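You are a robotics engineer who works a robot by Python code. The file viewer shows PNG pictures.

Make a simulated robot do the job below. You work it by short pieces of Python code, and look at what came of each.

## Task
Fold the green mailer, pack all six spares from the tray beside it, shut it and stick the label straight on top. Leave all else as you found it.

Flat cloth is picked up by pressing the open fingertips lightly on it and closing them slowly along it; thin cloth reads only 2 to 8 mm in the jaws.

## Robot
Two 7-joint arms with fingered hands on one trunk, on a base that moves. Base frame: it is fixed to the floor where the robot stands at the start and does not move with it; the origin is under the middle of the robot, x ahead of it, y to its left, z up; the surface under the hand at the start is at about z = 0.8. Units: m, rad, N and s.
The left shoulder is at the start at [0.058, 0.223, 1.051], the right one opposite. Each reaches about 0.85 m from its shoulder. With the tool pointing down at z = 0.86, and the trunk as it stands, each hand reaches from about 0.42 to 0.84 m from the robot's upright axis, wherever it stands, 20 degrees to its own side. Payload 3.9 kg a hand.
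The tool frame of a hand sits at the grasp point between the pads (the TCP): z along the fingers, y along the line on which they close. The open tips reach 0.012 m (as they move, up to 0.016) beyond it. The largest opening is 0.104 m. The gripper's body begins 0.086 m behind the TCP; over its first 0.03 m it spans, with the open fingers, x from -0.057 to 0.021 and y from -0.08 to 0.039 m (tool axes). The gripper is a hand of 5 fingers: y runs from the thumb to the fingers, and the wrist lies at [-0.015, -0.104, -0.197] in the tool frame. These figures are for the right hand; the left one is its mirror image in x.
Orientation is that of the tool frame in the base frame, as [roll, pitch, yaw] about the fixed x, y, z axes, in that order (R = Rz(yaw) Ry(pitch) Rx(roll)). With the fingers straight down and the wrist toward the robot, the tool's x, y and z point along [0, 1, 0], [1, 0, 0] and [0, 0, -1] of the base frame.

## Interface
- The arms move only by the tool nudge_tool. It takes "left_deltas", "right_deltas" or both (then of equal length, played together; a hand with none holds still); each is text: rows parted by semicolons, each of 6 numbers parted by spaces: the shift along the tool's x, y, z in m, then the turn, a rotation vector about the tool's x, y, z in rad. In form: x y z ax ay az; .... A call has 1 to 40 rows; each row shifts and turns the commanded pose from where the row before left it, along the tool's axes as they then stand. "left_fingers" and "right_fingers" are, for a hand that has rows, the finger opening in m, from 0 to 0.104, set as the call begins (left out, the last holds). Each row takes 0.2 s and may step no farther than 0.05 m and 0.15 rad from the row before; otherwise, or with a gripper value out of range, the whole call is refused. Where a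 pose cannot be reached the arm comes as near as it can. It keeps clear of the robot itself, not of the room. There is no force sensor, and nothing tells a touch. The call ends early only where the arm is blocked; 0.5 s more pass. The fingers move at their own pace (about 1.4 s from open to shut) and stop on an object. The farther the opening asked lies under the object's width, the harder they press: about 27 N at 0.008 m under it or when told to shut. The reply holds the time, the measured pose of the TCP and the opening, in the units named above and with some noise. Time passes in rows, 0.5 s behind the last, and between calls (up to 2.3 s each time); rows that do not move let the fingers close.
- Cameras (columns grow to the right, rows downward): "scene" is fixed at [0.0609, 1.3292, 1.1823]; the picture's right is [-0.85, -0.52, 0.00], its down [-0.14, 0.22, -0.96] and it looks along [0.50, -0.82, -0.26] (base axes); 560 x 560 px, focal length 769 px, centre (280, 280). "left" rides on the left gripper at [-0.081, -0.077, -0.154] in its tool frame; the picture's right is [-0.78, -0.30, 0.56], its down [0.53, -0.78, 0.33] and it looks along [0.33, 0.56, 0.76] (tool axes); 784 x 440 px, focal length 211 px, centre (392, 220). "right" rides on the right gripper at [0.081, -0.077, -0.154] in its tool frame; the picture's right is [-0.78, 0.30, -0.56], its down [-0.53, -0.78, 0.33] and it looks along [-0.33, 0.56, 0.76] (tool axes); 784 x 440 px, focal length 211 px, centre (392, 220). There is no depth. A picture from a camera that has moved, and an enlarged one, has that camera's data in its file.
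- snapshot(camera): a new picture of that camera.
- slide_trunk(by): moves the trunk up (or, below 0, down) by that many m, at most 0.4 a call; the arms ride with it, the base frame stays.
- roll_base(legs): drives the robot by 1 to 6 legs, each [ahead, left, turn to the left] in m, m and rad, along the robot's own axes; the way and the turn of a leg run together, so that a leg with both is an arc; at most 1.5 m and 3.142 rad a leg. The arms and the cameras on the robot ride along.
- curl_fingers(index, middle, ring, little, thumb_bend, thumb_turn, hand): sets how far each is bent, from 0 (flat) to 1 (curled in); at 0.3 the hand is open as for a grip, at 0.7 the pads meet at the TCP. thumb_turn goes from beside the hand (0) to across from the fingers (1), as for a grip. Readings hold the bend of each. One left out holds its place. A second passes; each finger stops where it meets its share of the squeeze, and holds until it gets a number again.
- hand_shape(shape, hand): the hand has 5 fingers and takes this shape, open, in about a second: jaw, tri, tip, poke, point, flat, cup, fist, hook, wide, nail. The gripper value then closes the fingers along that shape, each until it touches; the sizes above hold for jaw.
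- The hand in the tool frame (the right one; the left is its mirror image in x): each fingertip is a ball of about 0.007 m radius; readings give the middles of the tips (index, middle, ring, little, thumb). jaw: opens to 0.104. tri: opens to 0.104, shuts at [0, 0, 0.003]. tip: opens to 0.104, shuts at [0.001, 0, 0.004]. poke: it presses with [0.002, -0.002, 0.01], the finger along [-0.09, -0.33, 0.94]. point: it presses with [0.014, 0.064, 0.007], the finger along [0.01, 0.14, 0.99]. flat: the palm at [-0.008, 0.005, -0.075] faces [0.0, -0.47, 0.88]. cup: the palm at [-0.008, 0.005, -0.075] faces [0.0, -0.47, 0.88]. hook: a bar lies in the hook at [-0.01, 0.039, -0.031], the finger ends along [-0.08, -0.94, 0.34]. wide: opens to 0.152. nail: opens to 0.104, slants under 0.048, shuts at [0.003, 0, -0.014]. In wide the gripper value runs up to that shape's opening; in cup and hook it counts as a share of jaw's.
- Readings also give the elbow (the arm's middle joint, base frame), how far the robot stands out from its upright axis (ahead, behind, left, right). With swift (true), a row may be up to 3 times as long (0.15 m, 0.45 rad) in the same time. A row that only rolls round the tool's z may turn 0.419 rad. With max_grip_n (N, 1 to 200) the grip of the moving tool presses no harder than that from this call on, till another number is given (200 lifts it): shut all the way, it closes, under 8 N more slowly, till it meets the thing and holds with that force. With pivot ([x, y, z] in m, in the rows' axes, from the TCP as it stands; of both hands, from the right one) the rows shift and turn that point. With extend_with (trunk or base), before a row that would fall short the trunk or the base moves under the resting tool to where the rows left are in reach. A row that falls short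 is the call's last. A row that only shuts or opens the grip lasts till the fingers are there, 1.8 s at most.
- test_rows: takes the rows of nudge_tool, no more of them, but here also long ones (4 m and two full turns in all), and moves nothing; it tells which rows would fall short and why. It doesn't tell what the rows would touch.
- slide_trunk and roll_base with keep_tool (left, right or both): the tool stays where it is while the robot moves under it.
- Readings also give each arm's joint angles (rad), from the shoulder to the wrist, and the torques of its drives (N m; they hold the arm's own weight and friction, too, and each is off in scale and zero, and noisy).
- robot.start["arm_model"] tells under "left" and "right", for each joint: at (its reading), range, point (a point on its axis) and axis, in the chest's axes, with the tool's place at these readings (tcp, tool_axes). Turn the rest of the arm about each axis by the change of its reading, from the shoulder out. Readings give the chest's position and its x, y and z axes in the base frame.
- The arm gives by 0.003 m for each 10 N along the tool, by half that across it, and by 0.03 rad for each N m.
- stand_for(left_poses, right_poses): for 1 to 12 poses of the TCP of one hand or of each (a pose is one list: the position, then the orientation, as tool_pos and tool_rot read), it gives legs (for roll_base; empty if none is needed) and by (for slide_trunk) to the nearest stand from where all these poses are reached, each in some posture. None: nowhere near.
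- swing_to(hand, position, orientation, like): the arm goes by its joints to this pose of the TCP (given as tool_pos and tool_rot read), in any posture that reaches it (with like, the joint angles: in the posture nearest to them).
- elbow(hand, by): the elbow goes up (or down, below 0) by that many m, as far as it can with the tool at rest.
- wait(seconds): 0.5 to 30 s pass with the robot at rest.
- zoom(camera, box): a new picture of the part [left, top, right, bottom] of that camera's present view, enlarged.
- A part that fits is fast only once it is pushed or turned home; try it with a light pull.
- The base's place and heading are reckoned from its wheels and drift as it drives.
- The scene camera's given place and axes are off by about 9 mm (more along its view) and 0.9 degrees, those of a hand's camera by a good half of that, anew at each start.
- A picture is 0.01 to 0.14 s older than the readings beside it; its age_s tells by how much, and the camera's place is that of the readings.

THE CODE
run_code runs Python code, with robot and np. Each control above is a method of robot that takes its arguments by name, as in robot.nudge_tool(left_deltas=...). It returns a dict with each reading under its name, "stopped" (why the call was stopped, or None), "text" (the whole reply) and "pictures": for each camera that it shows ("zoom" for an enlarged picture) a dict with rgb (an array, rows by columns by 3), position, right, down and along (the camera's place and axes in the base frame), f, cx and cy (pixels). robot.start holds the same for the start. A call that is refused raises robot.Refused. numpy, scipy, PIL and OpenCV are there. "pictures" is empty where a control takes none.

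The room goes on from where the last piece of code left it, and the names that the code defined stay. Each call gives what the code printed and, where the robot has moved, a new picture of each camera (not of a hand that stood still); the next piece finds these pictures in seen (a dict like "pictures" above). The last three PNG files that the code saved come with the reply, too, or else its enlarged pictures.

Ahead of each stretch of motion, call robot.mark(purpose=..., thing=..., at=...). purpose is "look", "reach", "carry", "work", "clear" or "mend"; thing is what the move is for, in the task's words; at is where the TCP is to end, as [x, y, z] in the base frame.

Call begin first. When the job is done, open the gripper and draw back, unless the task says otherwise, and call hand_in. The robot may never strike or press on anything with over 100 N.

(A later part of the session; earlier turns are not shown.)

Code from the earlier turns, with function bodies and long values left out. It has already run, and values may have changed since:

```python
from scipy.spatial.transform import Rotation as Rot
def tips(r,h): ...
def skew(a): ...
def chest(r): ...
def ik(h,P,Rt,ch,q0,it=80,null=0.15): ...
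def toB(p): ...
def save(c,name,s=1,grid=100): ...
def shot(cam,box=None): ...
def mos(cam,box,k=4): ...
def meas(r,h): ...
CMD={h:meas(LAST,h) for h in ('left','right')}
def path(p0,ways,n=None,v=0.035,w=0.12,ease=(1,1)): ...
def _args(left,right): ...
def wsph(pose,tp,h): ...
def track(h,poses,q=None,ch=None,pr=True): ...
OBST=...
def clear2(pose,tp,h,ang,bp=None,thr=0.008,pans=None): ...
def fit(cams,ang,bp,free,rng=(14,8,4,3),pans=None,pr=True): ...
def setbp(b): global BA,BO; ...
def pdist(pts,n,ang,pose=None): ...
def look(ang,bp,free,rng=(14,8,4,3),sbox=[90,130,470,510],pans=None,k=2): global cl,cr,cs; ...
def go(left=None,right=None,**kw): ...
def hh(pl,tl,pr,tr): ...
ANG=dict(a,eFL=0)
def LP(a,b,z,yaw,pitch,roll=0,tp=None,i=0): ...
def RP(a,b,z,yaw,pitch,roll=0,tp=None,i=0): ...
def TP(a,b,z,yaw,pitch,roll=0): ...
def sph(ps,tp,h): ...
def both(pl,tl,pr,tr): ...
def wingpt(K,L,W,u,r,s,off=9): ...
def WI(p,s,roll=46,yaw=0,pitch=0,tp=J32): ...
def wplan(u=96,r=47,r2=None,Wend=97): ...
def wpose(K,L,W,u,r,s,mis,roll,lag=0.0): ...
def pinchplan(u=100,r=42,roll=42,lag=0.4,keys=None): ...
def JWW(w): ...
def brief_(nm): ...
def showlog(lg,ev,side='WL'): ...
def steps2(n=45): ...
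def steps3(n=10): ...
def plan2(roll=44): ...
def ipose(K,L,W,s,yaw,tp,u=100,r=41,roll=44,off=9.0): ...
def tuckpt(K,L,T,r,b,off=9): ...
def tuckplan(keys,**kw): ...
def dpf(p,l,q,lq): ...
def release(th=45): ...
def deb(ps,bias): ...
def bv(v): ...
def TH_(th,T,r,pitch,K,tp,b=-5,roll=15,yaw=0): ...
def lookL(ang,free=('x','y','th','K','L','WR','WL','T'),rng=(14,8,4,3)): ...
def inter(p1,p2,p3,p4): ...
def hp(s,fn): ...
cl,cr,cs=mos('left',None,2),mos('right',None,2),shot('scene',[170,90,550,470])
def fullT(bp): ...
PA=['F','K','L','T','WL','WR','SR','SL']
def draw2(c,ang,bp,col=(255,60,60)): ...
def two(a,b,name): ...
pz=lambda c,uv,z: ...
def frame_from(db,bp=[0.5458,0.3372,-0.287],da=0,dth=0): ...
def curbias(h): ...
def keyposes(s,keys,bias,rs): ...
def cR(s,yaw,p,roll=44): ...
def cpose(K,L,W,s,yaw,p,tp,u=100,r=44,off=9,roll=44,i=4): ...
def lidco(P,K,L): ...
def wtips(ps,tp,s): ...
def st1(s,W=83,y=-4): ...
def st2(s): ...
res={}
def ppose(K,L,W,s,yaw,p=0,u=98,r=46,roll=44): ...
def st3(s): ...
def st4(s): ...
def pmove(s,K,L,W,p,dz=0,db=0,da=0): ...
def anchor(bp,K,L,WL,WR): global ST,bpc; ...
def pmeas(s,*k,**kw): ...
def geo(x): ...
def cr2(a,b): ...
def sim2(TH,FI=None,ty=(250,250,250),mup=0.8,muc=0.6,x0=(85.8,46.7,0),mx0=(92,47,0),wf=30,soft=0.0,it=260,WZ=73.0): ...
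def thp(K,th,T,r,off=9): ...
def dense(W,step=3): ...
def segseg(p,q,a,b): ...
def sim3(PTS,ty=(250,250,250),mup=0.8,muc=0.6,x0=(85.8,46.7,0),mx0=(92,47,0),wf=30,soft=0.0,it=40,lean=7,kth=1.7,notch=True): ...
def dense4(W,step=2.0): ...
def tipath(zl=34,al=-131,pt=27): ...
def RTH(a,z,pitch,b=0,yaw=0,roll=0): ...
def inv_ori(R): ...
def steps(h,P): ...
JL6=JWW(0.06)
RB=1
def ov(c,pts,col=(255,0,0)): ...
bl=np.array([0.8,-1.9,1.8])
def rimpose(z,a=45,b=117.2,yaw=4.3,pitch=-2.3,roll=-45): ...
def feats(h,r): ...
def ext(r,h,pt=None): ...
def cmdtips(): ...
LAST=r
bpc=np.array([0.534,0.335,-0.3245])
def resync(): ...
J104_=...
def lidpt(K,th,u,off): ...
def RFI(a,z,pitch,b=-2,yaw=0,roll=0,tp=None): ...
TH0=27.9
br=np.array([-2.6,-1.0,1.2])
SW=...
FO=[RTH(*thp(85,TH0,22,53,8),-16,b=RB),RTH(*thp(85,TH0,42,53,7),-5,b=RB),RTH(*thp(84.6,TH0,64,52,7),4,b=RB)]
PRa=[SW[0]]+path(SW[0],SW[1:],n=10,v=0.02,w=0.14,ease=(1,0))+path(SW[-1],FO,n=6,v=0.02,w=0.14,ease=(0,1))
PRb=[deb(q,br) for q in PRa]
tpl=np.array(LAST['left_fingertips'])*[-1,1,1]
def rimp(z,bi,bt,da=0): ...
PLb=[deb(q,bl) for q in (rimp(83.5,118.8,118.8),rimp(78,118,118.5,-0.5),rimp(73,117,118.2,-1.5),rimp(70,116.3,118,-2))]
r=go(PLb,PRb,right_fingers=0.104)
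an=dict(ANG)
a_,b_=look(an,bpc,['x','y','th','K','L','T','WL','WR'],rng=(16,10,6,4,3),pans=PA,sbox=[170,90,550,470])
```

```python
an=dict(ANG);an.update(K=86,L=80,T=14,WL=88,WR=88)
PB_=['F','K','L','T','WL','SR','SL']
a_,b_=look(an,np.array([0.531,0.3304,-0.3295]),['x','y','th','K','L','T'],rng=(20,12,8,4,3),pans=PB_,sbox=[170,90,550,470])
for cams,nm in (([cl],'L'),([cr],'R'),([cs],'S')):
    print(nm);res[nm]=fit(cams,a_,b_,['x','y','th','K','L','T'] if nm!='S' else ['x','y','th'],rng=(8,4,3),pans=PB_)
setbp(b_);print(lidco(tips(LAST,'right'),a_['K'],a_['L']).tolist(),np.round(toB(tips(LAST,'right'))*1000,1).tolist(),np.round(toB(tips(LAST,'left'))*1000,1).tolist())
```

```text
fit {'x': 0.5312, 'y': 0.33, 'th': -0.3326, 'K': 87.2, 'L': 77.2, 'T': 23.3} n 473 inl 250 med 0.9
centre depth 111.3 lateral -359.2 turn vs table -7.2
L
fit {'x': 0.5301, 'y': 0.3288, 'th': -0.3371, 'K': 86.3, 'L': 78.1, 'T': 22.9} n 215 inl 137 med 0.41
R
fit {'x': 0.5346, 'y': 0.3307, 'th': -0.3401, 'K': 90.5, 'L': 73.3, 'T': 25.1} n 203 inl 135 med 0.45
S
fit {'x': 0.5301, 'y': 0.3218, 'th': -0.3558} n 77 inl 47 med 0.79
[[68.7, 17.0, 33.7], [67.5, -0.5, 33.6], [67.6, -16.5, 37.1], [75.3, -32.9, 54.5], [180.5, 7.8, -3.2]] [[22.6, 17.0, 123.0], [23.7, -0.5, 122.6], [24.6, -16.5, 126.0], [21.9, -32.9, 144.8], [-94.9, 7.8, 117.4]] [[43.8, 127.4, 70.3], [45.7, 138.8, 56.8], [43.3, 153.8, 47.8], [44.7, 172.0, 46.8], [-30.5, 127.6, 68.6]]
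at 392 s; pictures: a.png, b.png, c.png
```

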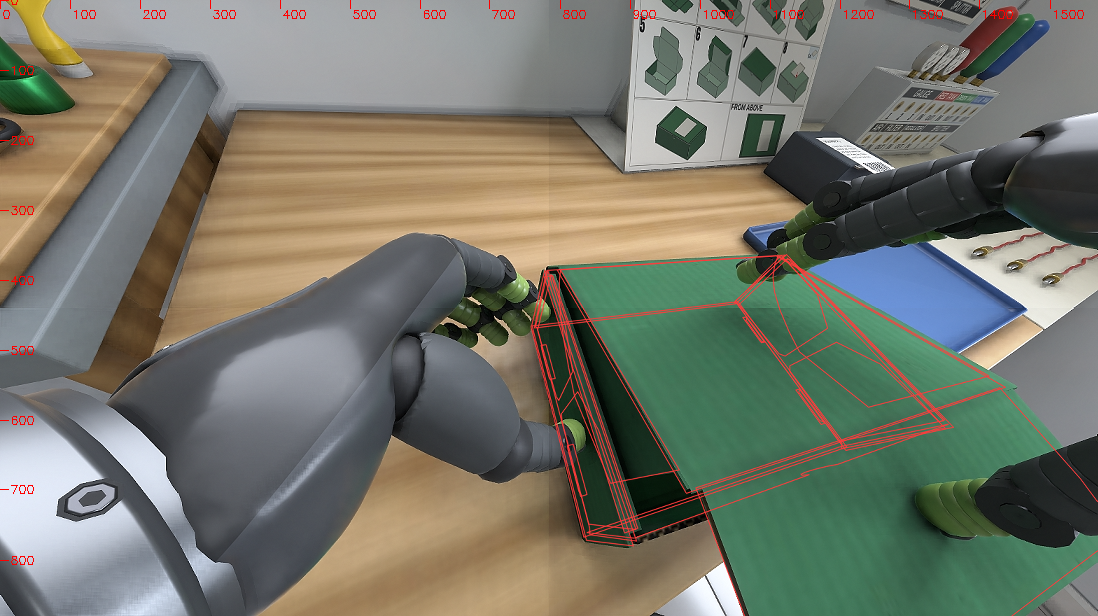

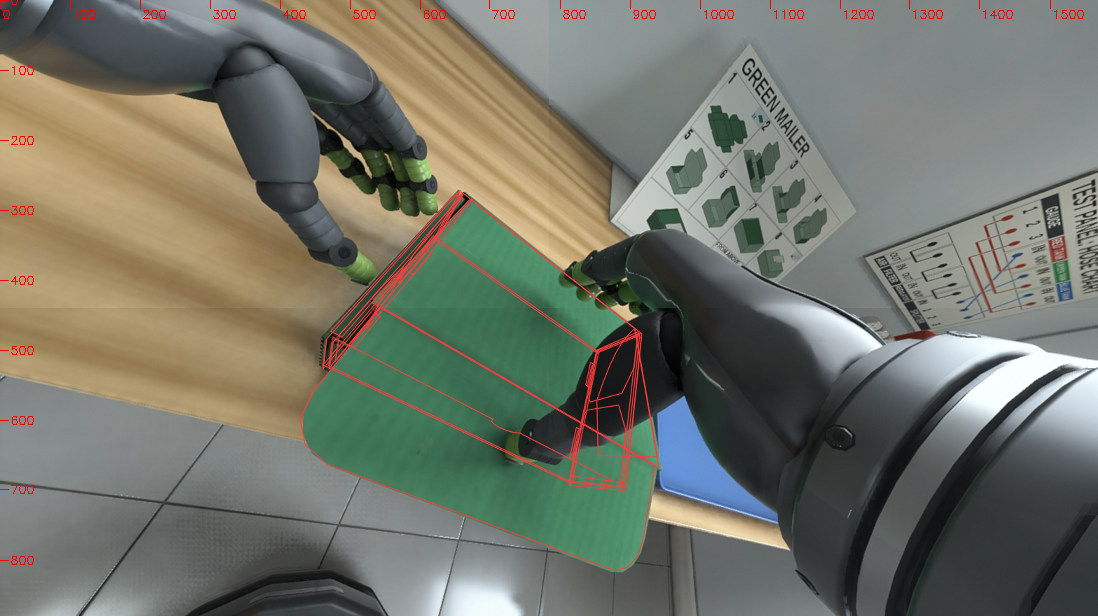

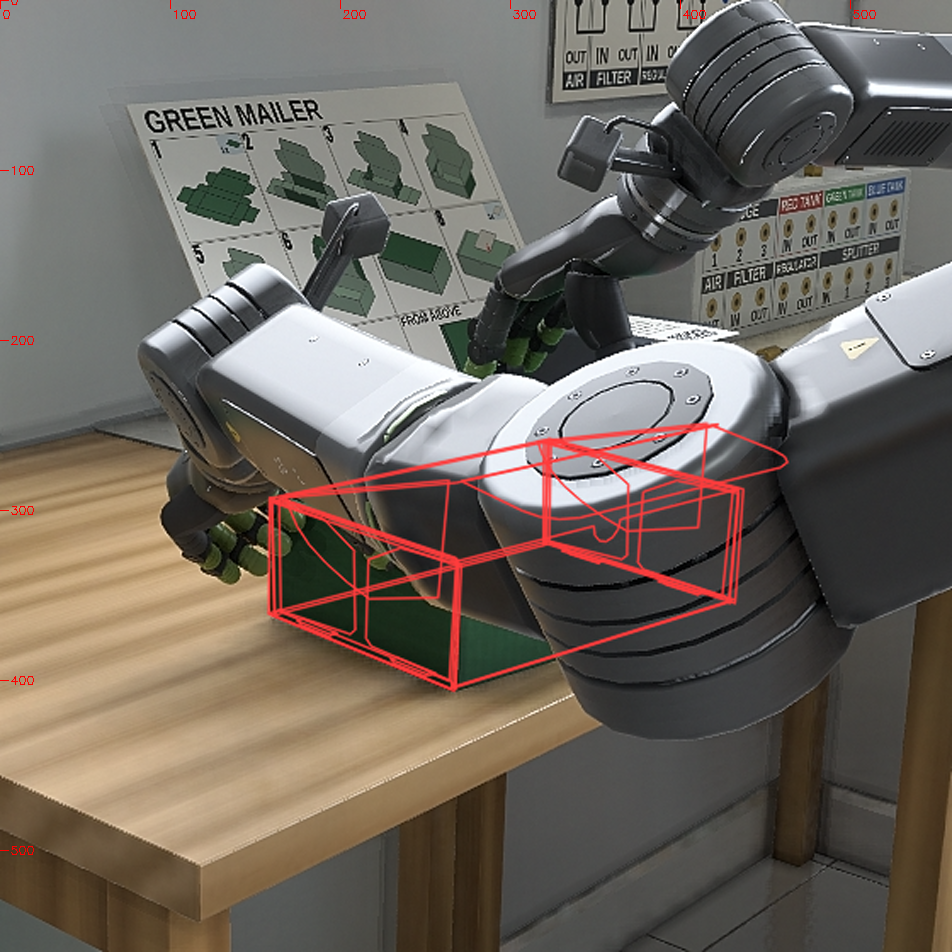

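```python
bpc=np.array([0.5315,0.3297,-0.336]);setbp(bpc);ANG.update(K=87.2,L=77.1,T=23.5,WL=88,WR=88)
print({k:[np.round(np.array(x),3).tolist() for x in v] for k,v in OBST.items()})
tpl=JWW(0.06)
def stoppose(a,yaw=-95,pitch=10,roll=0,b=-18,z=57): return LP(a,b,z,yaw,pitch,roll,tp=tpl,i=0)
for yaw,pitch,roll in ((-95,0,0),(-95,10,0),(-95,10,-10),(-95,10,10),(-80,10,-10)):
    q=stoppose(102,yaw,pitch,roll);print(yaw,pitch,roll,np.round(toB(wtips(q,tpl,1))*1000).tolist())
    ml=meas(LAST,'left');TLp=path(CMD['left'],[TP(25,150,85,-5,0,-40),TP(95,140,90,-45,5,-22),TP(120,80,75,-82,pitch,-5+roll),q],v=0.04,w=0.14)
    r=robot.test_rows(**_args(TLp,None));print('  ',len(TLp),r['text'][:150].split('\n')[0]);track('left',TLp)
```

```text
{'tray': [[0.413, 0.123, 0.8], -0.183, [0.0, -0.33, 0.0], [0.23, 0.0, 0.018]], 'spares': [[0.413, 0.123, 0.8], -0.183, [0.02, -0.3, 0.0], [0.21, -0.034, 0.028]], 'ntable': [[0.718, 0.668, 0.8], -0.207, [0.0, 0.0, 0.0], [0.4, 0.8, 0.052]], 'nitems': [[0.718, 0.668, 0.8], -0.207, [0.03, 0.02, 0.0], [0.4, 0.8, 0.15]], 'board': [[0.812, 0.146, 0.8], -0.183, [0.0, -0.42, 0.0], [0.25, 0.0, 0.06]], 'board2': [[0.812, 0.146, 0.8], -0.183, [0.03, -0.42, 0.0], [0.25, 0.0, 0.3]], 'disp': [[0.588, -0.187, 0.8], -0.197, [0.028, -0.06, 0.0], [0.17, 0.06, 0.076]], 'label': [[0.588, -0.187, 0.8], -0.197, [0.0, -0.038, 0.075], [0.114, 0.038, 0.077]]}
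-95 0 0 [[102.0, -18.0, 57.0], [119.0, -20.0, 56.0], [135.0, -22.0, 60.0], [150.0, -23.0, 77.0], [114.0, 55.0, 58.0]]
   15 left hand would fall short: row 5, 6, 7, 8, 9, 10, 11, 12, 13, 14, 15 (row 5: the arm is stretched; short by 0.013 m and 0.105 rad; no clear posture r
left ik err 0.1169 margin 0.03 q [ 1.47 -0.25 -1.05  0.06  1.62 -1.46 -1.7 ] elbow [0.31 0.52 1.11] wrist [0.6  0.43 1.06]
-95 10 0 [[102.0, -18.0, 57.0], [119.0, -20.0, 56.0], [135.0, -22.0, 60.0], [150.0, -20.0, 76.0], [114.0, 54.0, 45.0]]
   15 left hand would fall short: row 5, 6, 7, 8, 9, 10, 11, 12, 13, 14, 15 (row 5: the arm is stretched; short by 0.012 m and 0.105 rad; no clear posture r
left ik err 0.1241 margin 0.05 q [ 1.43 -0.19 -0.98  0.09  1.73 -1.47 -1.75] elbow [0.32 0.54 1.09] wrist [0.6  0.46 1.04]
-95 10 -10 [[102.0, -18.0, 57.0], [119.0, -21.0, 53.0], [135.0, -23.0, 55.0], [153.0, -21.0, 68.0], [114.0, 54.0, 44.0]]
   15 left hand would fall short: row 5, 6, 7, 8, 9, 10, 11, 12, 13, 14, 15 (row 5: the arm is stretched; short by 0.01 m and 0.087 rad; no clear posture re
left ik err 0.1619 margin 0.03 q [ 1.36 -0.08 -0.98  0.37  1.69 -1.57 -1.49] elbow [0.32 0.57 1.07] wrist [0.6  0.46 1.04]
-95 10 10 [[102.0, -18.0, 57.0], [119.0, -20.0, 59.0], [134.0, -21.0, 66.0], [146.0, -18.0, 84.0], [114.0, 54.0, 46.0]]
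   16 left hand would fall short: row 5, 6, 7, 8, 9, 10, 11, 12, 13, 14, 15, 16 (row 5: the arm is stretched; short by 0.01 m and 0.087 rad; the last pose i
left ik err 0.0865 margin 0.01 q [ 1.43 -0.21 -0.91  0.04  1.7  -1.38 -1.88] elbow [0.32 0.53 1.09] wrist [0.6  0.46 1.03]
-80 10 -10 [[102.0, -18.0, 57.0], [119.0, -16.0, 53.0], [135.0, -14.0, 55.0], [152.0, -8.0, 68.0], [95.0, 55.0, 44.0]]
   15 left hand would fall short: row 5, 6, 7, 8, 9, 10, 11, 12, 13, 14 (row 5: the arm is stretched; short by 0.011 m and 0.087 rad; no clear posture reach
left ik err 0.1510 margin 0.01 q [ 1.43 -0.2  -0.93  0.04  1.7  -1.45 -1.5 ] elbow [0.32 0.54 1.09] wrist [0.6  0.46 1.03]
at 396 s; pictures: scene
```

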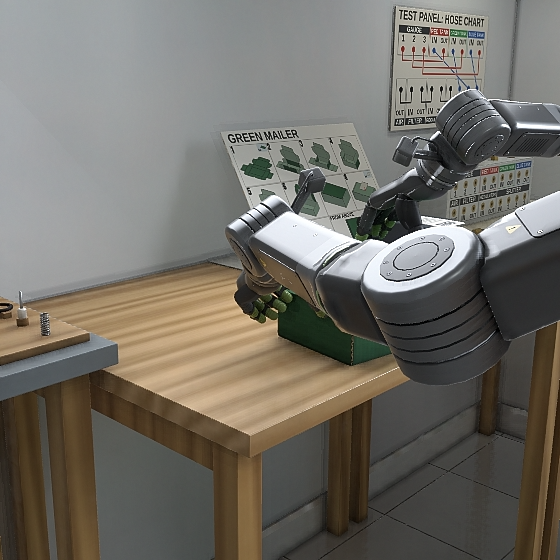

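```python
anA=dict(ANG);anA.update(K=84.2,L=180-84.2-32,T=100);anB=dict(ANG);anB.update(K=84.2,L=80,T=17)
ch=chest(LAST);q0=np.array(LAST['left_joint angles']);RES=[]
RPs=[RTH(-138,100,5,b=14),RTH(-105,95,15,b=14),RTH(-66,85,20,b=14),RTH(-66,82,0,b=14)]
for w in (0.104,):
  tpl=JWW(w)
  for bi in (45,60,75):
    for yaw in (-20,-30,-40,-50):
      for roll in (-30,-42,-54):
        for pitch in (-20,-10,0,10):
            q=LP(92,bi,60,yaw,pitch,roll,tp=tpl,i=0)
            p_,rad,l=wsph(q,tpl,'left');oth=~np.isin(l,['index3'])
            c=min((pdist(p_,n,a,bpc)[0]-rad)[oth].min() for n in ('L','K','SL','RL','WL') for a in (anA,anB))
            c3=min((pdist(p_,n,a,bpc)[0]-rad)[~oth].min() for n in ('L','K') for a in (anA,))
            tb=(p_[:,2]-rad).min()-0.8
            if c<0.001 or tb<0.008: continue
            qq,e,mg,pts=ik('left',q[0],q[1],ch,q0,it=40,null=0.03)
            hc=min(int(hh(q,tpl,rp,J104_).split()[-1]) for rp in RPs)
            RES.append((bi,yaw,roll,pitch,round(c*1000),round(c3*1000),round(tb*1000),round(e,4),round(mg,2),round(qq[3],2),hc,np.round(toB(wtips(q,tpl,1)[4])*1000).tolist()))
for x in RES:
    if x[7]<0.001: print(x)
```

```text
at 396 s; pictures: none, as the robot has not moved
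```

```python
print(len(RES));[print(x) for x in sorted(RES,key=lambda x:x[7])[:12]]
for bi,yaw,roll,pitch in ((75,-30,-42,0),(75,-20,-42,0),(60,-30,-42,0),(75,-30,-54,10)):
    q=LP(92,bi,60,yaw,pitch,roll,tp=tpl,i=0);print(bi,yaw,roll,pitch,clear2(q,tpl,'left',anA,bp=bpc),np.round(toB(wtips(q,tpl,1))*1000).tolist())
    qq,e,mg,pts=ik('left',q[0],q[1],ch,q0,it=40,null=0.03);print('    ',round(e,4),qq.round(2),np.round(toB(pts[5])*1000),np.linalg.norm(pts[5]-pts[1]).round(3))
```

```text
73
(75, -30, -30, -10, 3, 0, 37, 0.0215, 0.03, 0.06, 51, [-5.0, 137.0, 79.0])
(75, -30, -42, 0, 2, 0, 31, 0.0346, 0.31, 0.34, 57, [-7.0, 138.0, 57.0])
(60, -40, -30, 0, 2, 0, 38, 0.0386, 0.31, 0.34, 46, [6.0, 139.0, 58.0])
(75, -40, -30, 0, 2, 0, 38, 0.0419, 0.31, 0.34, 57, [6.0, 154.0, 58.0])
(60, -30, -30, -20, 3, 0, 38, 0.044, 0.01, 0.04, 46, [-1.0, 120.0, 99.0])
(75, -30, -42, -10, 4, 0, 31, 0.045, 0.07, 0.11, 57, [-6.0, 137.0, 78.0])
(75, -30, -30, -20, 5, 0, 38, 0.0462, 0.01, 0.05, 57, [-1.0, 135.0, 99.0])
(60, -40, -30, -10, 4, 0, 37, 0.0505, 0.01, 0.04, 46, [7.0, 138.0, 79.0])
(75, -40, -30, -10, 4, 0, 37, 0.0568, 0.31, 0.34, 57, [7.0, 153.0, 79.0])
(75, -30, -54, 10, 2, 0, 26, 0.0598, 0.31, 0.34, 57, [-5.0, 136.0, 36.0])
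(60, -30, -42, -20, 2, 0, 32, 0.0601, 0.01, 0.04, 46, [-2.0, 120.0, 98.0])
(75, -30, -54, 0, 3, 0, 26, 0.0609, 0.31, 0.34, 57, [-7.0, 137.0, 56.0])
75 -30 -42 0 ['K:index3- 0.4', 'L:index2- 2.6'] [[92.0, 75.0, 60.0], [99.0, 85.0, 48.0], [107.0, 98.0, 39.0], [117.0, 120.0, 44.0], [-7.0, 138.0, 57.0]]
     0.0346 [ 1.3   0.12 -0.95  0.34  1.87 -1.32 -0.57] [ -5. 274. 199.] 0.628
75 -20 -42 0 ['K:index2- 0.1', 'L:index2- 0.8', 'eFL:thumb3- -5.4', 'WL:thumb3- 1.5', 'SL:thumb3- -8.0', 'RL:thumb3+ 1.1', 'IL:thumb3+ -2.1'] [[92.0, 75.0, 60.0], [97.0, 86.0, 48.0], [103.0, 100.0, 39.0], [108.0, 123.0, 44.0], [-16.0, 120.0, 57.0]]
     0.0 [ 1.26  0.15 -0.9   0.43  1.8  -1.17 -0.42] [ -9. 271. 195.] 0.624
60 -30 -42 0 ['K:index3- 0.4', 'L:index2- 2.6', 'eFL:thumb3- -2.1', 'WL:thumb3- 4.2', 'SL:thumb3- -5.2', 'RL:thumb3+ 3.0', 'IL:thumb3+ 1.1'] [[92.0, 60.0, 60.0], [99.0, 70.0, 48.0], [107.0, 83.0, 39.0], [117.0, 105.0, 44.0], [-7.0, 123.0, 57.0]]
     0.0309 [ 1.29  0.1  -0.95  0.34  1.86 -1.3  -0.56] [ -2. 260. 198.] 0.628
75 -30 -54 10 ['K:index3- 0.4', 'L:index2- 2.5', 'WL:index2+ 7.2'] [[92.0, 75.0, 60.0], [99.0, 81.0, 46.0], [108.0, 91.0, 35.0], [118.0, 113.0, 34.0], [-5.0, 136.0, 36.0]]
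     0.0598 [ 1.19  0.15 -0.81  0.34  2.02 -1.37 -0.7 ] [-27. 294. 146.] 0.628
at 396 s; pictures: none, as the robot has not moved
```

```python
RES=[];RPs=[RTH(*k,b=38,roll=12) for k in ((-138,100,5),(-105,95,15),(-66,86,20),(-66,84,3),(-88,84,0))]
for w in (0.104,0.08):
  tpl=JWW(w)
  for bi in (84,92):
    for yaw in (-12,-18,-25):
      for roll in (-30,-38,-46):
        for pitch in (0,10,20):
            for a in np.arange(90,110,1.0):
                q=LP(a,bi,60,yaw,pitch,roll,tp=tpl,i=0);p_,rad,l=wsph(q,tpl,'left')
                d=np.min([pdist(p_,n,anA,bpc)[0]-rad for n in ('L','K')],0)
                if d.min()>0: break
            who=l[d.argmin()];zc=round((p_[d.argmin()][2]-0.8)*1000)
            c=min((pdist(p_,n,a_2,bpc)[0]-rad).min() for n in ('SL','RL','WL') for a_2 in (anA,anB));tb=(p_[:,2]-rad).min()-0.8
            if c<0.002 or tb<0.008: continue
            qq,e,mg,pts=ik('left',q[0],q[1],ch,q0,it=40,null=0.03)
            hc=min(int(hh(q,tpl,rp,J104_).split()[-1]) for rp in RPs)
            if e<0.001: RES.append((w,bi,yaw,roll,pitch,a,str(who),zc,round(c*1000),round(tb*1000),round(mg,2),round(qq[3],2),hc,np.round(toB(wtips(q,tpl,1)[4])*1000).tolist()))
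for x in sorted(RES,key=lambda x:-x[11])[:25]: print(x)
```

```text
(0.104, 92, -18, -30, 20, 99.0, 'index2', 78, 3, 10, 0.73, 0.9, 56, [-3.0, 131.0, 18.0])
(0.104, 92, -18, -30, 10, 96.0, 'index2', 73, 4, 30, 0.73, 0.87, 36, [-12.0, 133.0, 38.0])
(0.104, 92, -18, -30, 0, 93.0, 'index2', 74, 4, 38, 0.68, 0.77, 34, [-17.0, 133.0, 58.0])
(0.104, 92, -18, -38, 10, 95.0, 'index2', 75, 3, 29, 0.66, 0.7, 57, [-13.0, 132.0, 37.0])
(0.104, 92, -18, -38, 20, 98.0, 'index2', 77, 3, 10, 0.66, 0.7, 59, [-4.0, 131.0, 18.0])
(0.104, 84, -25, -30, 20, 97.0, 'index2', 75, 4, 10, 0.65, 0.69, 53, [0.0, 135.0, 18.0])
(0.104, 92, -25, -30, 20, 97.0, 'index2', 75, 3, 10, 0.63, 0.67, 58, [0.0, 143.0, 18.0])
(0.104, 84, -25, -30, 10, 95.0, 'index2', 73, 7, 30, 0.62, 0.66, 48, [-7.0, 137.0, 38.0])
(0.08, 92, -25, -30, 20, 92.0, 'index3', 60, 6, 18, 0.61, 0.64, 55, [15.0, 134.0, 26.0])
(0.104, 92, -25, -30, 10, 95.0, 'index2', 73, 4, 30, 0.6, 0.63, 54, [-7.0, 145.0, 38.0])
(0.104, 92, -18, -38, 0, 93.0, 'index2', 73, 4, 33, 0.56, 0.59, 56, [-17.0, 133.0, 58.0])
(0.08, 92, -25, -30, 10, 92.0, 'index3', 60, 8, 34, 0.52, 0.56, 53, [11.0, 136.0, 42.0])
(0.104, 84, -25, -30, 0, 92.0, 'index2', 74, 8, 38, 0.49, 0.52, 44, [-12.0, 138.0, 58.0])
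(0.104, 92, -25, -30, 0, 92.0, 'index2', 74, 4, 38, 0.46, 0.49, 50, [-12.0, 146.0, 58.0])
(0.104, 92, -18, -46, 10, 95.0, 'index2', 73, 4, 29, 0.37, 0.41, 57, [-13.0, 132.0, 37.0])
(0.104, 92, -18, -46, 20, 98.0, 'index2', 75, 2, 9, 0.28, 0.32, 59, [-4.0, 130.0, 17.0])
(0.104, 84, -25, -38, 10, 94.0, 'index2', 72, 5, 29, 0.26, 0.3, 51, [-8.0, 137.0, 37.0])
(0.104, 84, -25, -38, 20, 96.0, 'index2', 74, 3, 10, 0.27, 0.3, 53, [-1.0, 135.0, 18.0])
(0.104, 92, -18, -46, 0, 93.0, 'index2', 71, 4, 30, 0.24, 0.27, 56, [-17.0, 133.0, 57.0])
(0.08, 92, -25, -30, 0, 92.0, 'index3', 60, 8, 38, 0.23, 0.26, 54, [10.0, 136.0, 58.0])
(0.104, 92, -25, -38, 10, 94.0, 'index2', 72, 4, 29, 0.13, 0.17, 56, [-8.0, 145.0, 37.0])
(0.104, 92, -25, -38, 20, 96.0, 'index2', 74, 3, 10, 0.13, 0.16, 57, [-1.0, 143.0, 18.0])
at 396 s; pictures: none, as the robot has not moved
```

```python
JL104=JWW(0.104);RB=48;RR_=12
def LS_(a,b,z,yaw,pitch,roll): return LP(a,b,z,yaw,pitch,roll,tp=JL104,i=0)
print(inv_ori(CMD['left'][1]).round(1),np.round(toB(wtips(CMD['left'],JL104,1))*1000).tolist())
WL_=[LS_(78,138,74,5,0,-42),LS_(102,135,69,-5,3,-38),LS_(106,112,63,-14,6,-35),LS_(100,93,60,-18.5,8,-33),LS_(97,90,60,-19,8,-33)]
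PLa=path(CMD['left'],WL_,n=10,v=0.02)
def RT_(a,z,p,b=None,roll=None): return RTH(a,z,p,b=RB if b is None else b,roll=RR_ if roll is None else roll)
WR2=[RT_(-112,115.5,1.5,24,5),RT_(-131,113.5,-1.2,41,10),RT_(-144,109,1.0),RT_(-144,100,5),RT_(-140,98,5.8)]
PRa=path(meas(LAST,'right'),WR2,n=10,v=0.012)
an=dict(ANG);an['T']=20
for i,(a,b) in enumerate(zip(PLa,PRa)):
    w=min(0.104,0.06+0.015*(i+1))
    print(i,clear2(a,JWW(w),'left',ANG,bp=bpc,thr=0.007),'|',clear2(b,J104_,'right',an,bp=bpc,thr=0.005),hh(a,JL104,b,J104_),np.round(toB(wtips(b,J104_,-1)[[1,2,4]])*1000).tolist())
bl=np.array([-0.3,1.0,1.0]);br=np.array([-2.9,0.8,0.3])
PLb=[deb(q,bl) for q in PLa];PRb=[deb(q,br) for q in PRa]
r=robot.test_rows(**_args(PLb,PRb));print(r['text'][:100]);track('left',PLb);print(steps('left',PLb),steps('right',PRb))
D_,ix=dense4([(-140,98,5.8,118),(-134,98,7,118),(-125,97,12,118),(-110,94,17,118),(-90,89,21,118),(-75,86,22,118),(-65,85,22,118)])
for kw in (dict(mup=0.5,wf=200),dict(mup=0.3,wf=60),dict(mup=1.0,wf=300)):
    lg=sim3(D_,x0=(87,77.3,17),mx0=(92,80,33),ty=(170,250,170),kth=0.9,**kw);print(kw)
    for i in ix: print('  ',D_[i].round(),*lg[i])
```

```text
[  2.7  -2.3 -45.2] [[66.0, 126.0, 68.0], [65.0, 138.0, 55.0], [65.0, 152.0, 46.0], [62.0, 176.0, 49.0], [-52.0, 126.0, 70.0]]
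0 ['eKL:index3- 5.0', 'eFL:thumb3- 4.4', 'SL:thumb3- 1.2', 'RL:thumb3+ 2.8'] | ['T:thumb3- -2.8'] camera-camera 55 [[19.0, 1.0, 121.0], [20.0, -15.0, 124.0], [-98.0, 11.0, 116.0]]
1 ['SL:thumb3- 5.0', 'RL:thumb3+ 6.5'] | ['T:thumb3- -2.7'] camera-camera 56 [[14.0, 6.0, 119.0], [15.0, -11.0, 122.0], [-104.0, 16.0, 116.0]]
2 [] | ['T:thumb3- -2.7'] camera-camera 68 [[7.0, 12.0, 116.0], [8.0, -5.0, 119.0], [-110.0, 22.0, 116.0]]
3 [] | ['T:thumb3- -2.8'] camera-camera 82 [[1.0, 18.0, 113.0], [1.0, 0.0, 115.0], [-117.0, 29.0, 115.0]]
4 [] | ['L:middle3- 4.7', 'T:thumb3- -3.1'] camera-camera 89 [[-6.0, 24.0, 110.0], [-5.0, 7.0, 112.0], [-123.0, 35.0, 114.0]]
5 [] | ['L:middle3- 0.1', 'T:thumb3- -3.2'] camera-camera 94 [[-13.0, 29.0, 108.0], [-12.0, 12.0, 108.0], [-130.0, 40.0, 114.0]]
6 [] | ['L:middle3- -2.7', 'T:thumb3- 2.0'] thumb3-index3 98 [[-21.0, 35.0, 107.0], [-21.0, 18.0, 107.0], [-139.0, 45.0, 111.0]]
7 [] | ['L:middle3- -4.3'] thumb2-index3 95 [[-27.0, 37.0, 107.0], [-26.0, 20.0, 107.0], [-144.0, 48.0, 108.0]]
8 ['SL:thumb3- 6.8'] | ['L:middle3- -5.3'] thumb2-index3 90 [[-26.0, 37.0, 106.0], [-26.0, 20.0, 106.0], [-144.0, 48.0, 99.0]]
9 ['K:index2- 6.0', 'L:index2- 6.6', 'SL:thumb3- 4.6'] | ['L:middle3- -4.5', 'T:thumb3- 2.2'] thumb2-index3 86 [[-23.0, 37.0, 106.0], [-22.0, 20.0, 106.0], [-140.0, 48.0, 98.0]]
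every row is in reach
left fingertips at the last pose, as now bent (base frame): [[0.637, 0.394, 0.
left ik err 0.0000 margin 0.65 q [ 1.12  0.26 -0.81  0.75  1.62 -1.02 -0.39] elbow [0.3  0.69 1.  ] wrist [0.59 0.59 0.99]
(0.011, 0.069) (0.01, 0.06)
{'mup': 0.5, 'wf': 200}
   [-140.   98.    6.  118.] [87.1 76.9 16.9] 16.0 [-128.9  112.2] {'fi': (109, 1.6, 0.33)}
   [-134.   98.    7.  118.] [85.7 76.4 16.9] 17.8 [-125.7  118.8] {'fi': (106, 1.3, 0.35)}
   [-125.   97.   12.  118.] [84.1 74.5 17.2] 21.4 [-120.5  131.1] {'th': (98, 1.6, -0.19)}
   [-110.   94.   17.  118.] [84.  70.4 31.5] 25.6 [-115.8  129.8] {'th': (97, 7.8, -0.27)}
   [-90.  89.  21. 118.] [84.  61.1 67.1] 34.8 [-94.  122.5] {'th': (97, 4.5, -0.23)}
   [-75.  86.  22. 118.] [84.  57.3 84.3] 38.6 [-78.6 118.7] {'th': (97, 3.8, -0.18)}
   [-65.  85.  22. 118.] [84.  55.1 94.3] 40.9 [-68.1 117.4] {'th': (97, 3.6, -0.13)}
{'mup': 0.3, 'wf': 60}
   [-140.   98.    6.  118.] [87.2 76.9 16.9] 16.0 [-128.9  112.2] {'fi': (109, 1.6, 0.3)}
   [-134.   98.    7.  118.] [85.9 76.2 16.9] 17.9 [-126.   118.9] {'fi': (106, 1.2, 0.16)}
   [-125.   97.   12.  118.] [84.2 73.  18.5] 22.8 [-119.2  134.6] {'th': (101, 0.7, -0.3)}
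   [-110.   94.   17.  118.] [84.1 67.9 29.8] 28.0 [-113.3  140. ] {'th': (107, 5.5, -0.3)}
   [-90.  89.  21. 118.] [84.2 58.4 21.2] 37.5 [-97.6 180.9] {'fi': (86, 0.1, 0.3)}
   [-75.  86.  22. 118.] [84.2 57.4 21.2] 38.5 [-95.6 184.1] {}
   [-65.  85.  22. 118.] [84.2 57.4 21.2] 38.5 [-95.6 184.1] {}
{'mup': 1.0, 'wf': 300}
   [-140.   98.    6.  118.] [87.1 76.9 16.9] 16.0 [-128.9  112.2] {'fi': (109, 1.6, 0.33)}
   [-134.   98.    7.  118.] [84.8 77.4 16.9] 17.8 [-124.6  118.7] {'fi': (107, 2.0, 0.86)}
   [-125.   97.   12.  118.] [84.1 74.5 17.2] 21.4 [-120.5  131.1] {'th': (98, 1.6, -0.19)}
   [-110.   94.   17.  118.] [83.9 71.3 29.1] 24.8 [-116.8  129.5] {'th': (97, 8.6, -0.22)}
   [-90.  89.  21. 118.] [84.  61.6 66.3] 34.4 [-94.8 122. ] {'th': (97, 5.1, -0.14)}
   [-75.  86.  22. 118.] [84.  57.7 83.8] 38.3 [-79.2 118.2] {'th': (97, 4.3, -0.06)}
   [-65.  85.  22. 118.] [84.  55.4 94. ] 40.5 [-68.6 116.7] {'th': (97, 4.0, 0.01)}
at 398 s; pictures: scene
```

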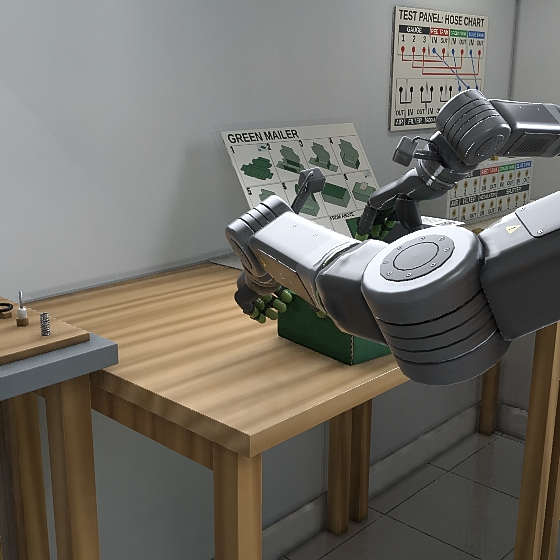

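```python
import inspect
cs=shot('scene',[170,90,550,470]);cr=mos('right',None,2);cl=mos('left',None,2)
save(cs,'s.png',1);save(cr,'r.png',1);save(cl,'l.png',1)
print(J104_, JL104)
for p in PRb: print((toB(wtips(p,J104_,-1)[4])*1000).round(1), (toB(wtips(p,J104_,-1)[1])*1000).round(1))
```

```text
[[ 0.0059  0.057   0.0032]
 [-0.0113  0.0586  0.0038]
 [-0.0281  0.0594  0.0002]
 [-0.0428  0.0568 -0.0192]
 [ 0.     -0.0588  0.0018]] [[ 0.0059  0.0578  0.0029]
 [-0.0113  0.0586  0.0041]
 [-0.0281  0.0594  0.0002]
 [-0.0428  0.0568 -0.0192]
 [ 0.0005 -0.0593  0.0016]]
[-95.2  10.1 116.1] [ 22.3   0.7 120.4]
[-100.9   15.4  115.8] [ 16.6   5.3 118.4]
[-107.5   21.7  115.3] [ 10.   10.8 115.9]
[-114.    27.8  114.8] [  3.4  16.7 113.2]
[-120.4   33.9  114. ] [ -3.   22.9 110.2]
[-127.    39.4  113.3] [ -9.7  28.6 107.2]
[-135.9   44.7  111.2] [-18.5  34.  106.8]
[-141.2   47.2  107.3] [-23.7  36.6 106.6]
[-140.7   47.2   99.1] [-23.4  36.6 105.5]
[-137.1   47.2   97.7] [-19.9  36.6 105.3]
at 401 s; pictures: s.png, r.png, l.png
```

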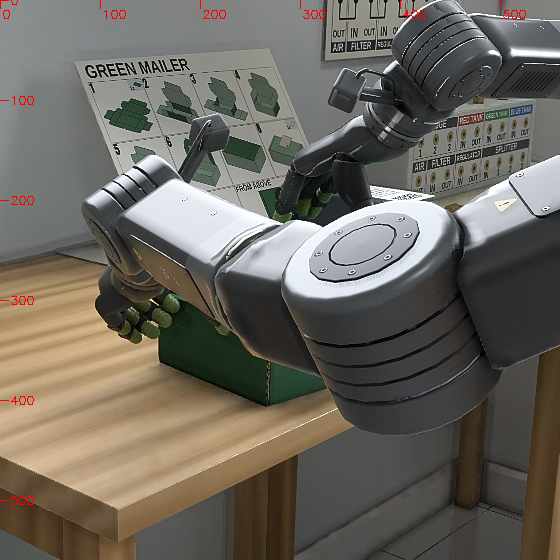

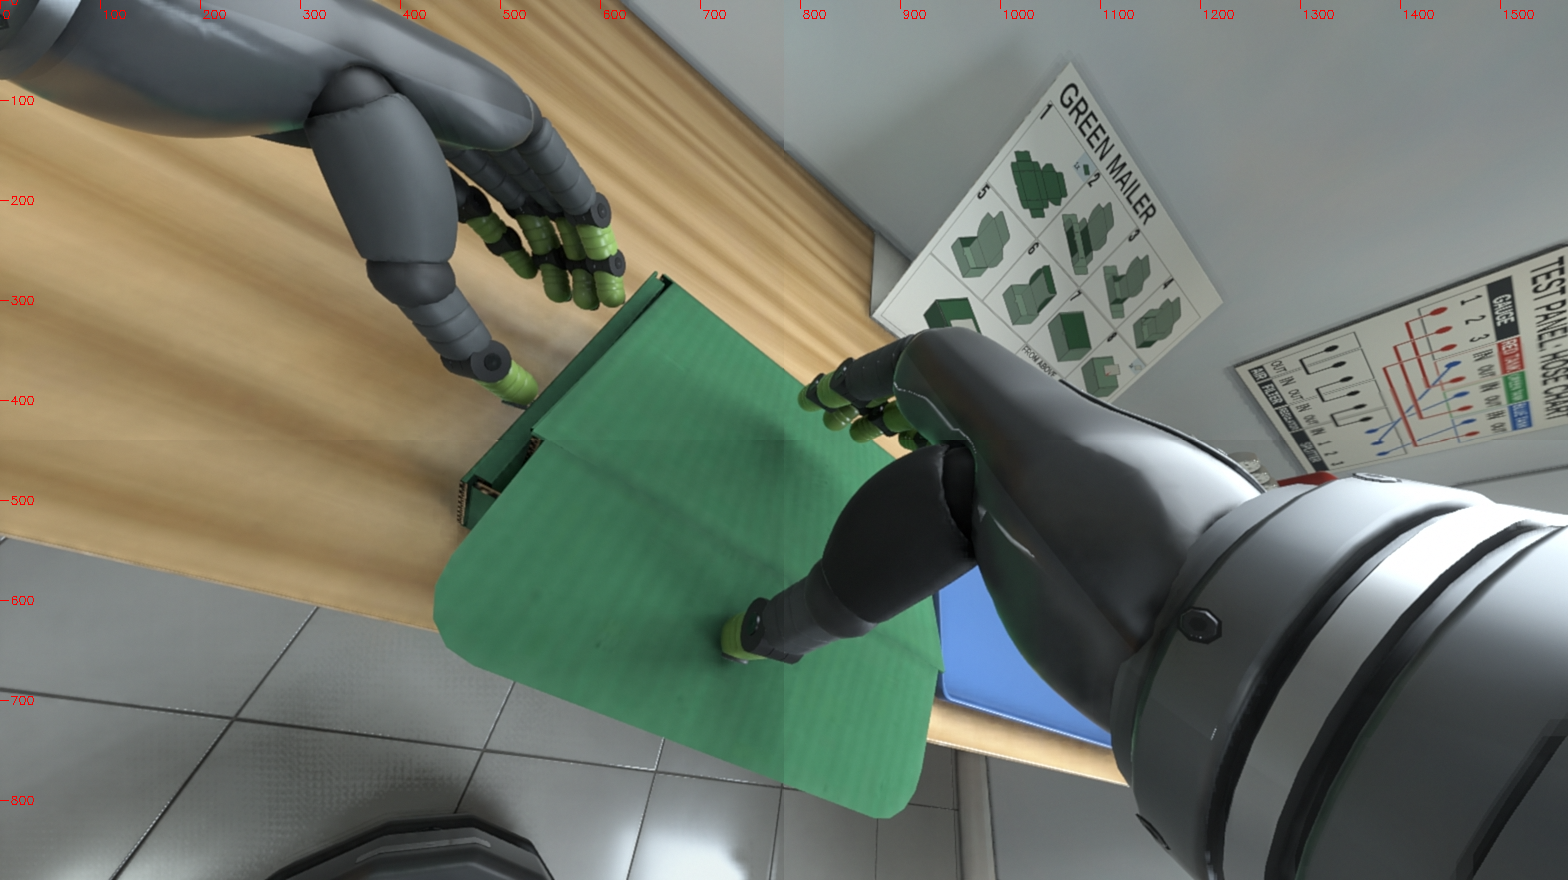

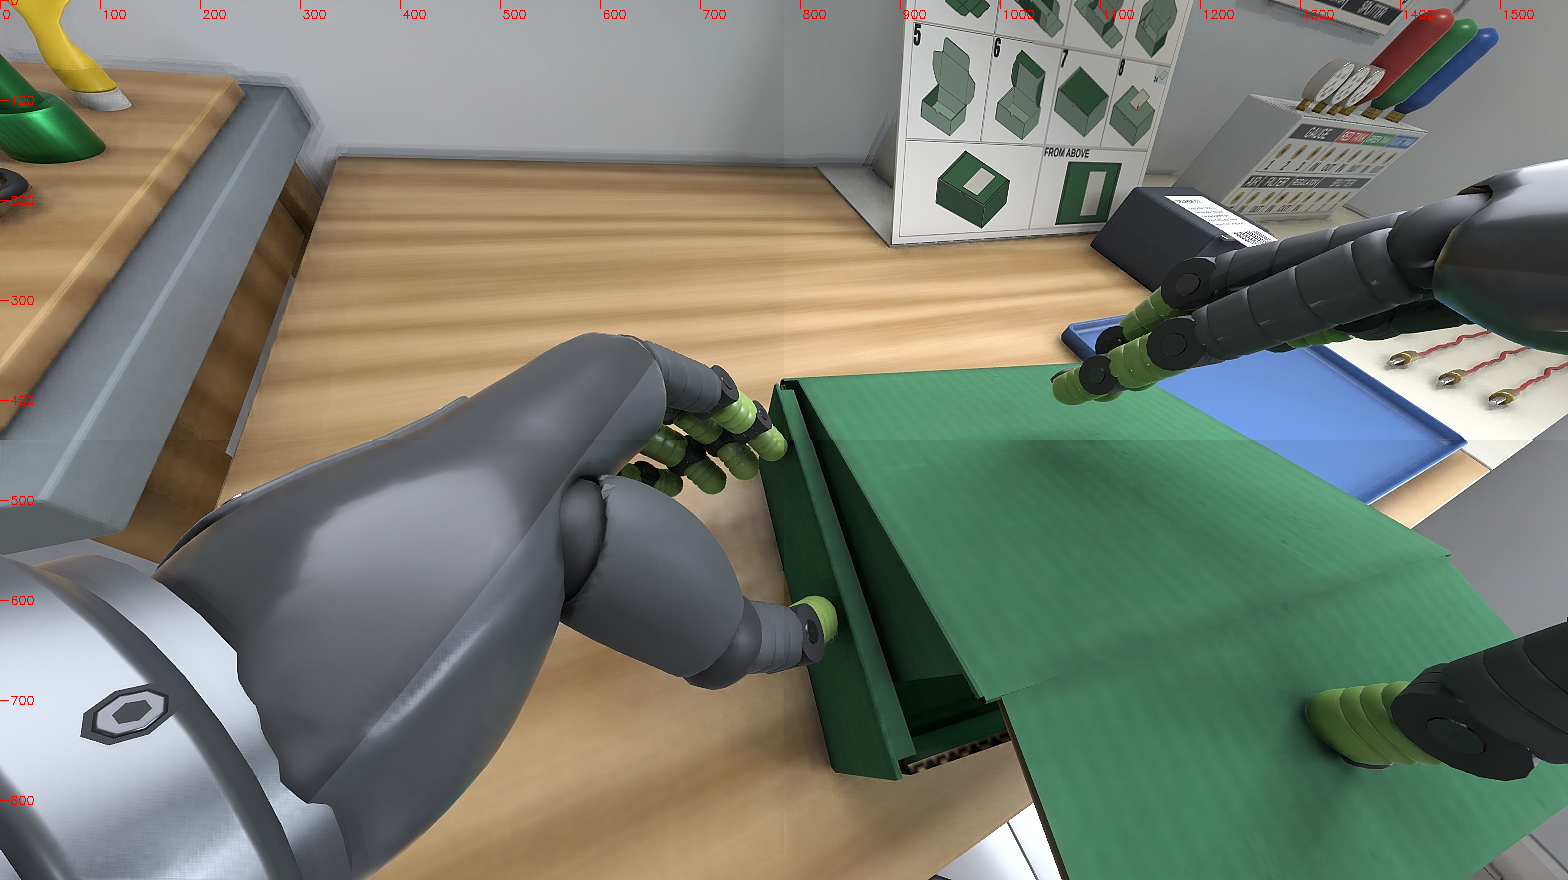

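```python
robot.mark(purpose='reach',thing="the mailer's tuck flap (left hand steadies the mailer)",at=[float(x) for x in PRb[-1][0]])
r=go(PLb,PRb,left_fingers=0.104)
print(r['stopped'])
for h in('left','right'): print(h,(np.array([toB(p) for p in tips(r,h)])*1000).round(1),ext(r,h))
```

```text
t 404.0 stopped None
left B [ 45.3 113.5  49.5] err mm [-0.1 -0.3 -0.7] rot [-0.001 -0.001  0.002] w 0.0967 q [ 1.16  0.28 -0.95  0.75  1.75 -0.96 -0.39] el [0.3  0.7  1.02]
   bend [0.32, 0.3, 0.3, 0.32, 0.35, 0.97] tipsB [[95.4, 88.2, 57.7], [104.8, 100.9, 48.2], [109.3, 115.1, 42.1], [112.6, 138.4, 50.0], [-10.2, 132.3, 40.3]]
right B [-82.4  47.7 104.7] err mm [-3.7  0.9 -0.7] rot [ 0.002 -0.007  0.   ] w 0.1037 q [ 1.36  0.31 -1.47  1.86  0.56 -1.62  1.8 ] el [0.28 0.09 1.07]
   bend [0.3, 0.3, 0.3, 0.3, 0.3, 0.97] tipsB [[-23.9, 55.0, 109.6], [-22.9, 37.7, 103.7], [-21.9, 21.6, 105.7], [-25.2, 1.6, 120.5], [-141.3, 47.6, 96.8]]
EXTRA ["left joints allow a turn about the tool's z of: [0.175, -1.745]", "right joints allow a turn about the tool's z of: [1.571, -1.396]"]
None
left [[ 95.4  88.2  57.7]
 [104.8 100.9  48.2]
 [109.3 115.1  42.1]
 [112.6 138.4  50. ]
 [-10.2 132.3  40.3]] (array([ 0.1,  0.3, -0.8]), array([ 0.31, -0.26,  0.71,  1.05, -0.04,  0.01,  0.01]))
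right [[ -23.9   55.   109.6]
 [ -22.9   37.7  103.7]
 [ -21.9   21.6  105.7]
 [ -25.2    1.6  120.5]
 [-141.3   47.6   96.8]] (array([ 0.2, -0.9,  2.7]), array([-0.99, -0.4 , -0.88, -0.43,  0.47,  0.14, -0.03]))
at 404 s; pictures: scene, right, left
```

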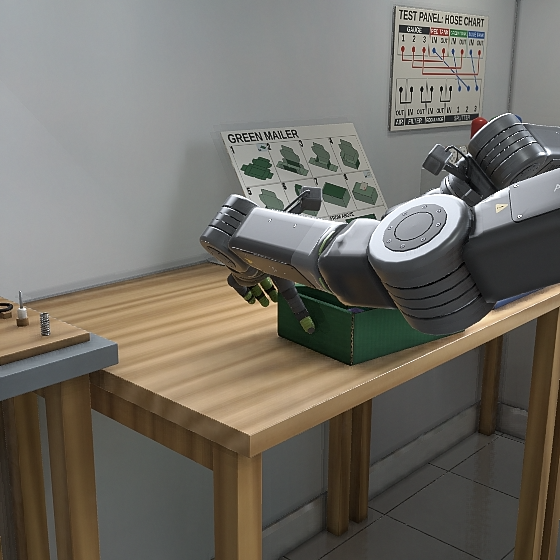

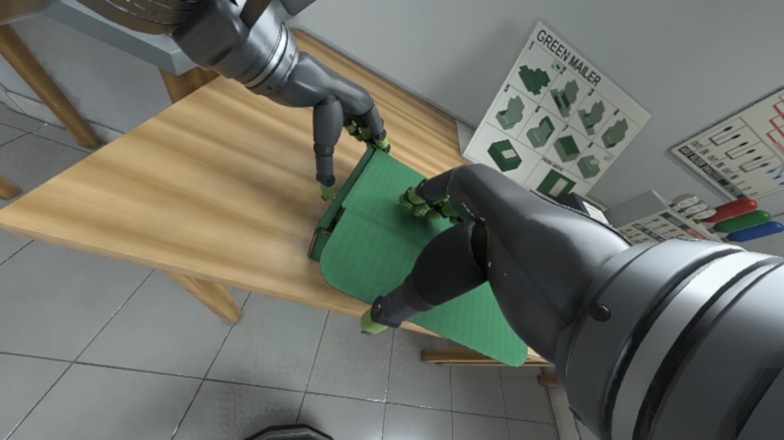

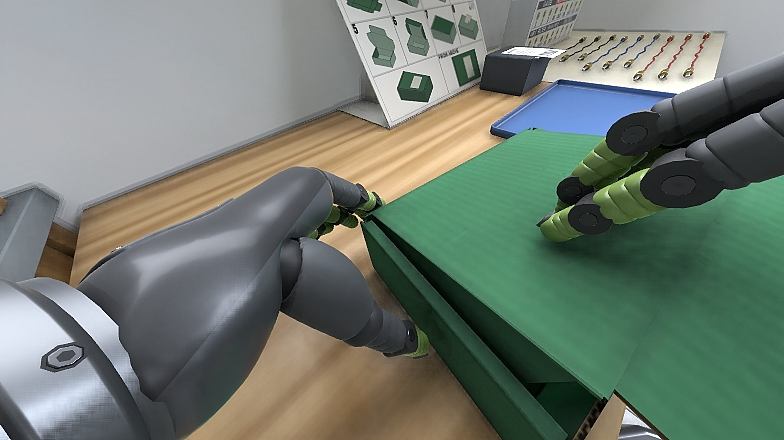

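```python
a_,b_=lookL(dict(ANG,K=86,L=80,T=17),free=('x','y','th','K','L','T'))
print(a_,b_)
```

```text
fit {'x': 0.53, 'y': 0.329, 'th': -0.3422, 'K': 84.3, 'L': 88.0, 'T': 2.6} n 464 inl 267 med 0.5
centre depth 110.3 lateral -360.4 turn vs table -7.7
{'K': 84.3150769354801, 'WR': 88, 'L': 88.04225307718576, 'T': 2.6352989038693355, 'F': 89, 'eFL': 90, 'eFR': 90, 'eKR': 90, 'eKL': 90, 'SL': 90, 'RL': 86, 'IL': 94, 'SR': 90, 'RR': 88, 'IR': 92, 'WL': 88} [ 0.53    0.329  -0.3422]
at 407 s; pictures: a.png, b.png, c.png
```

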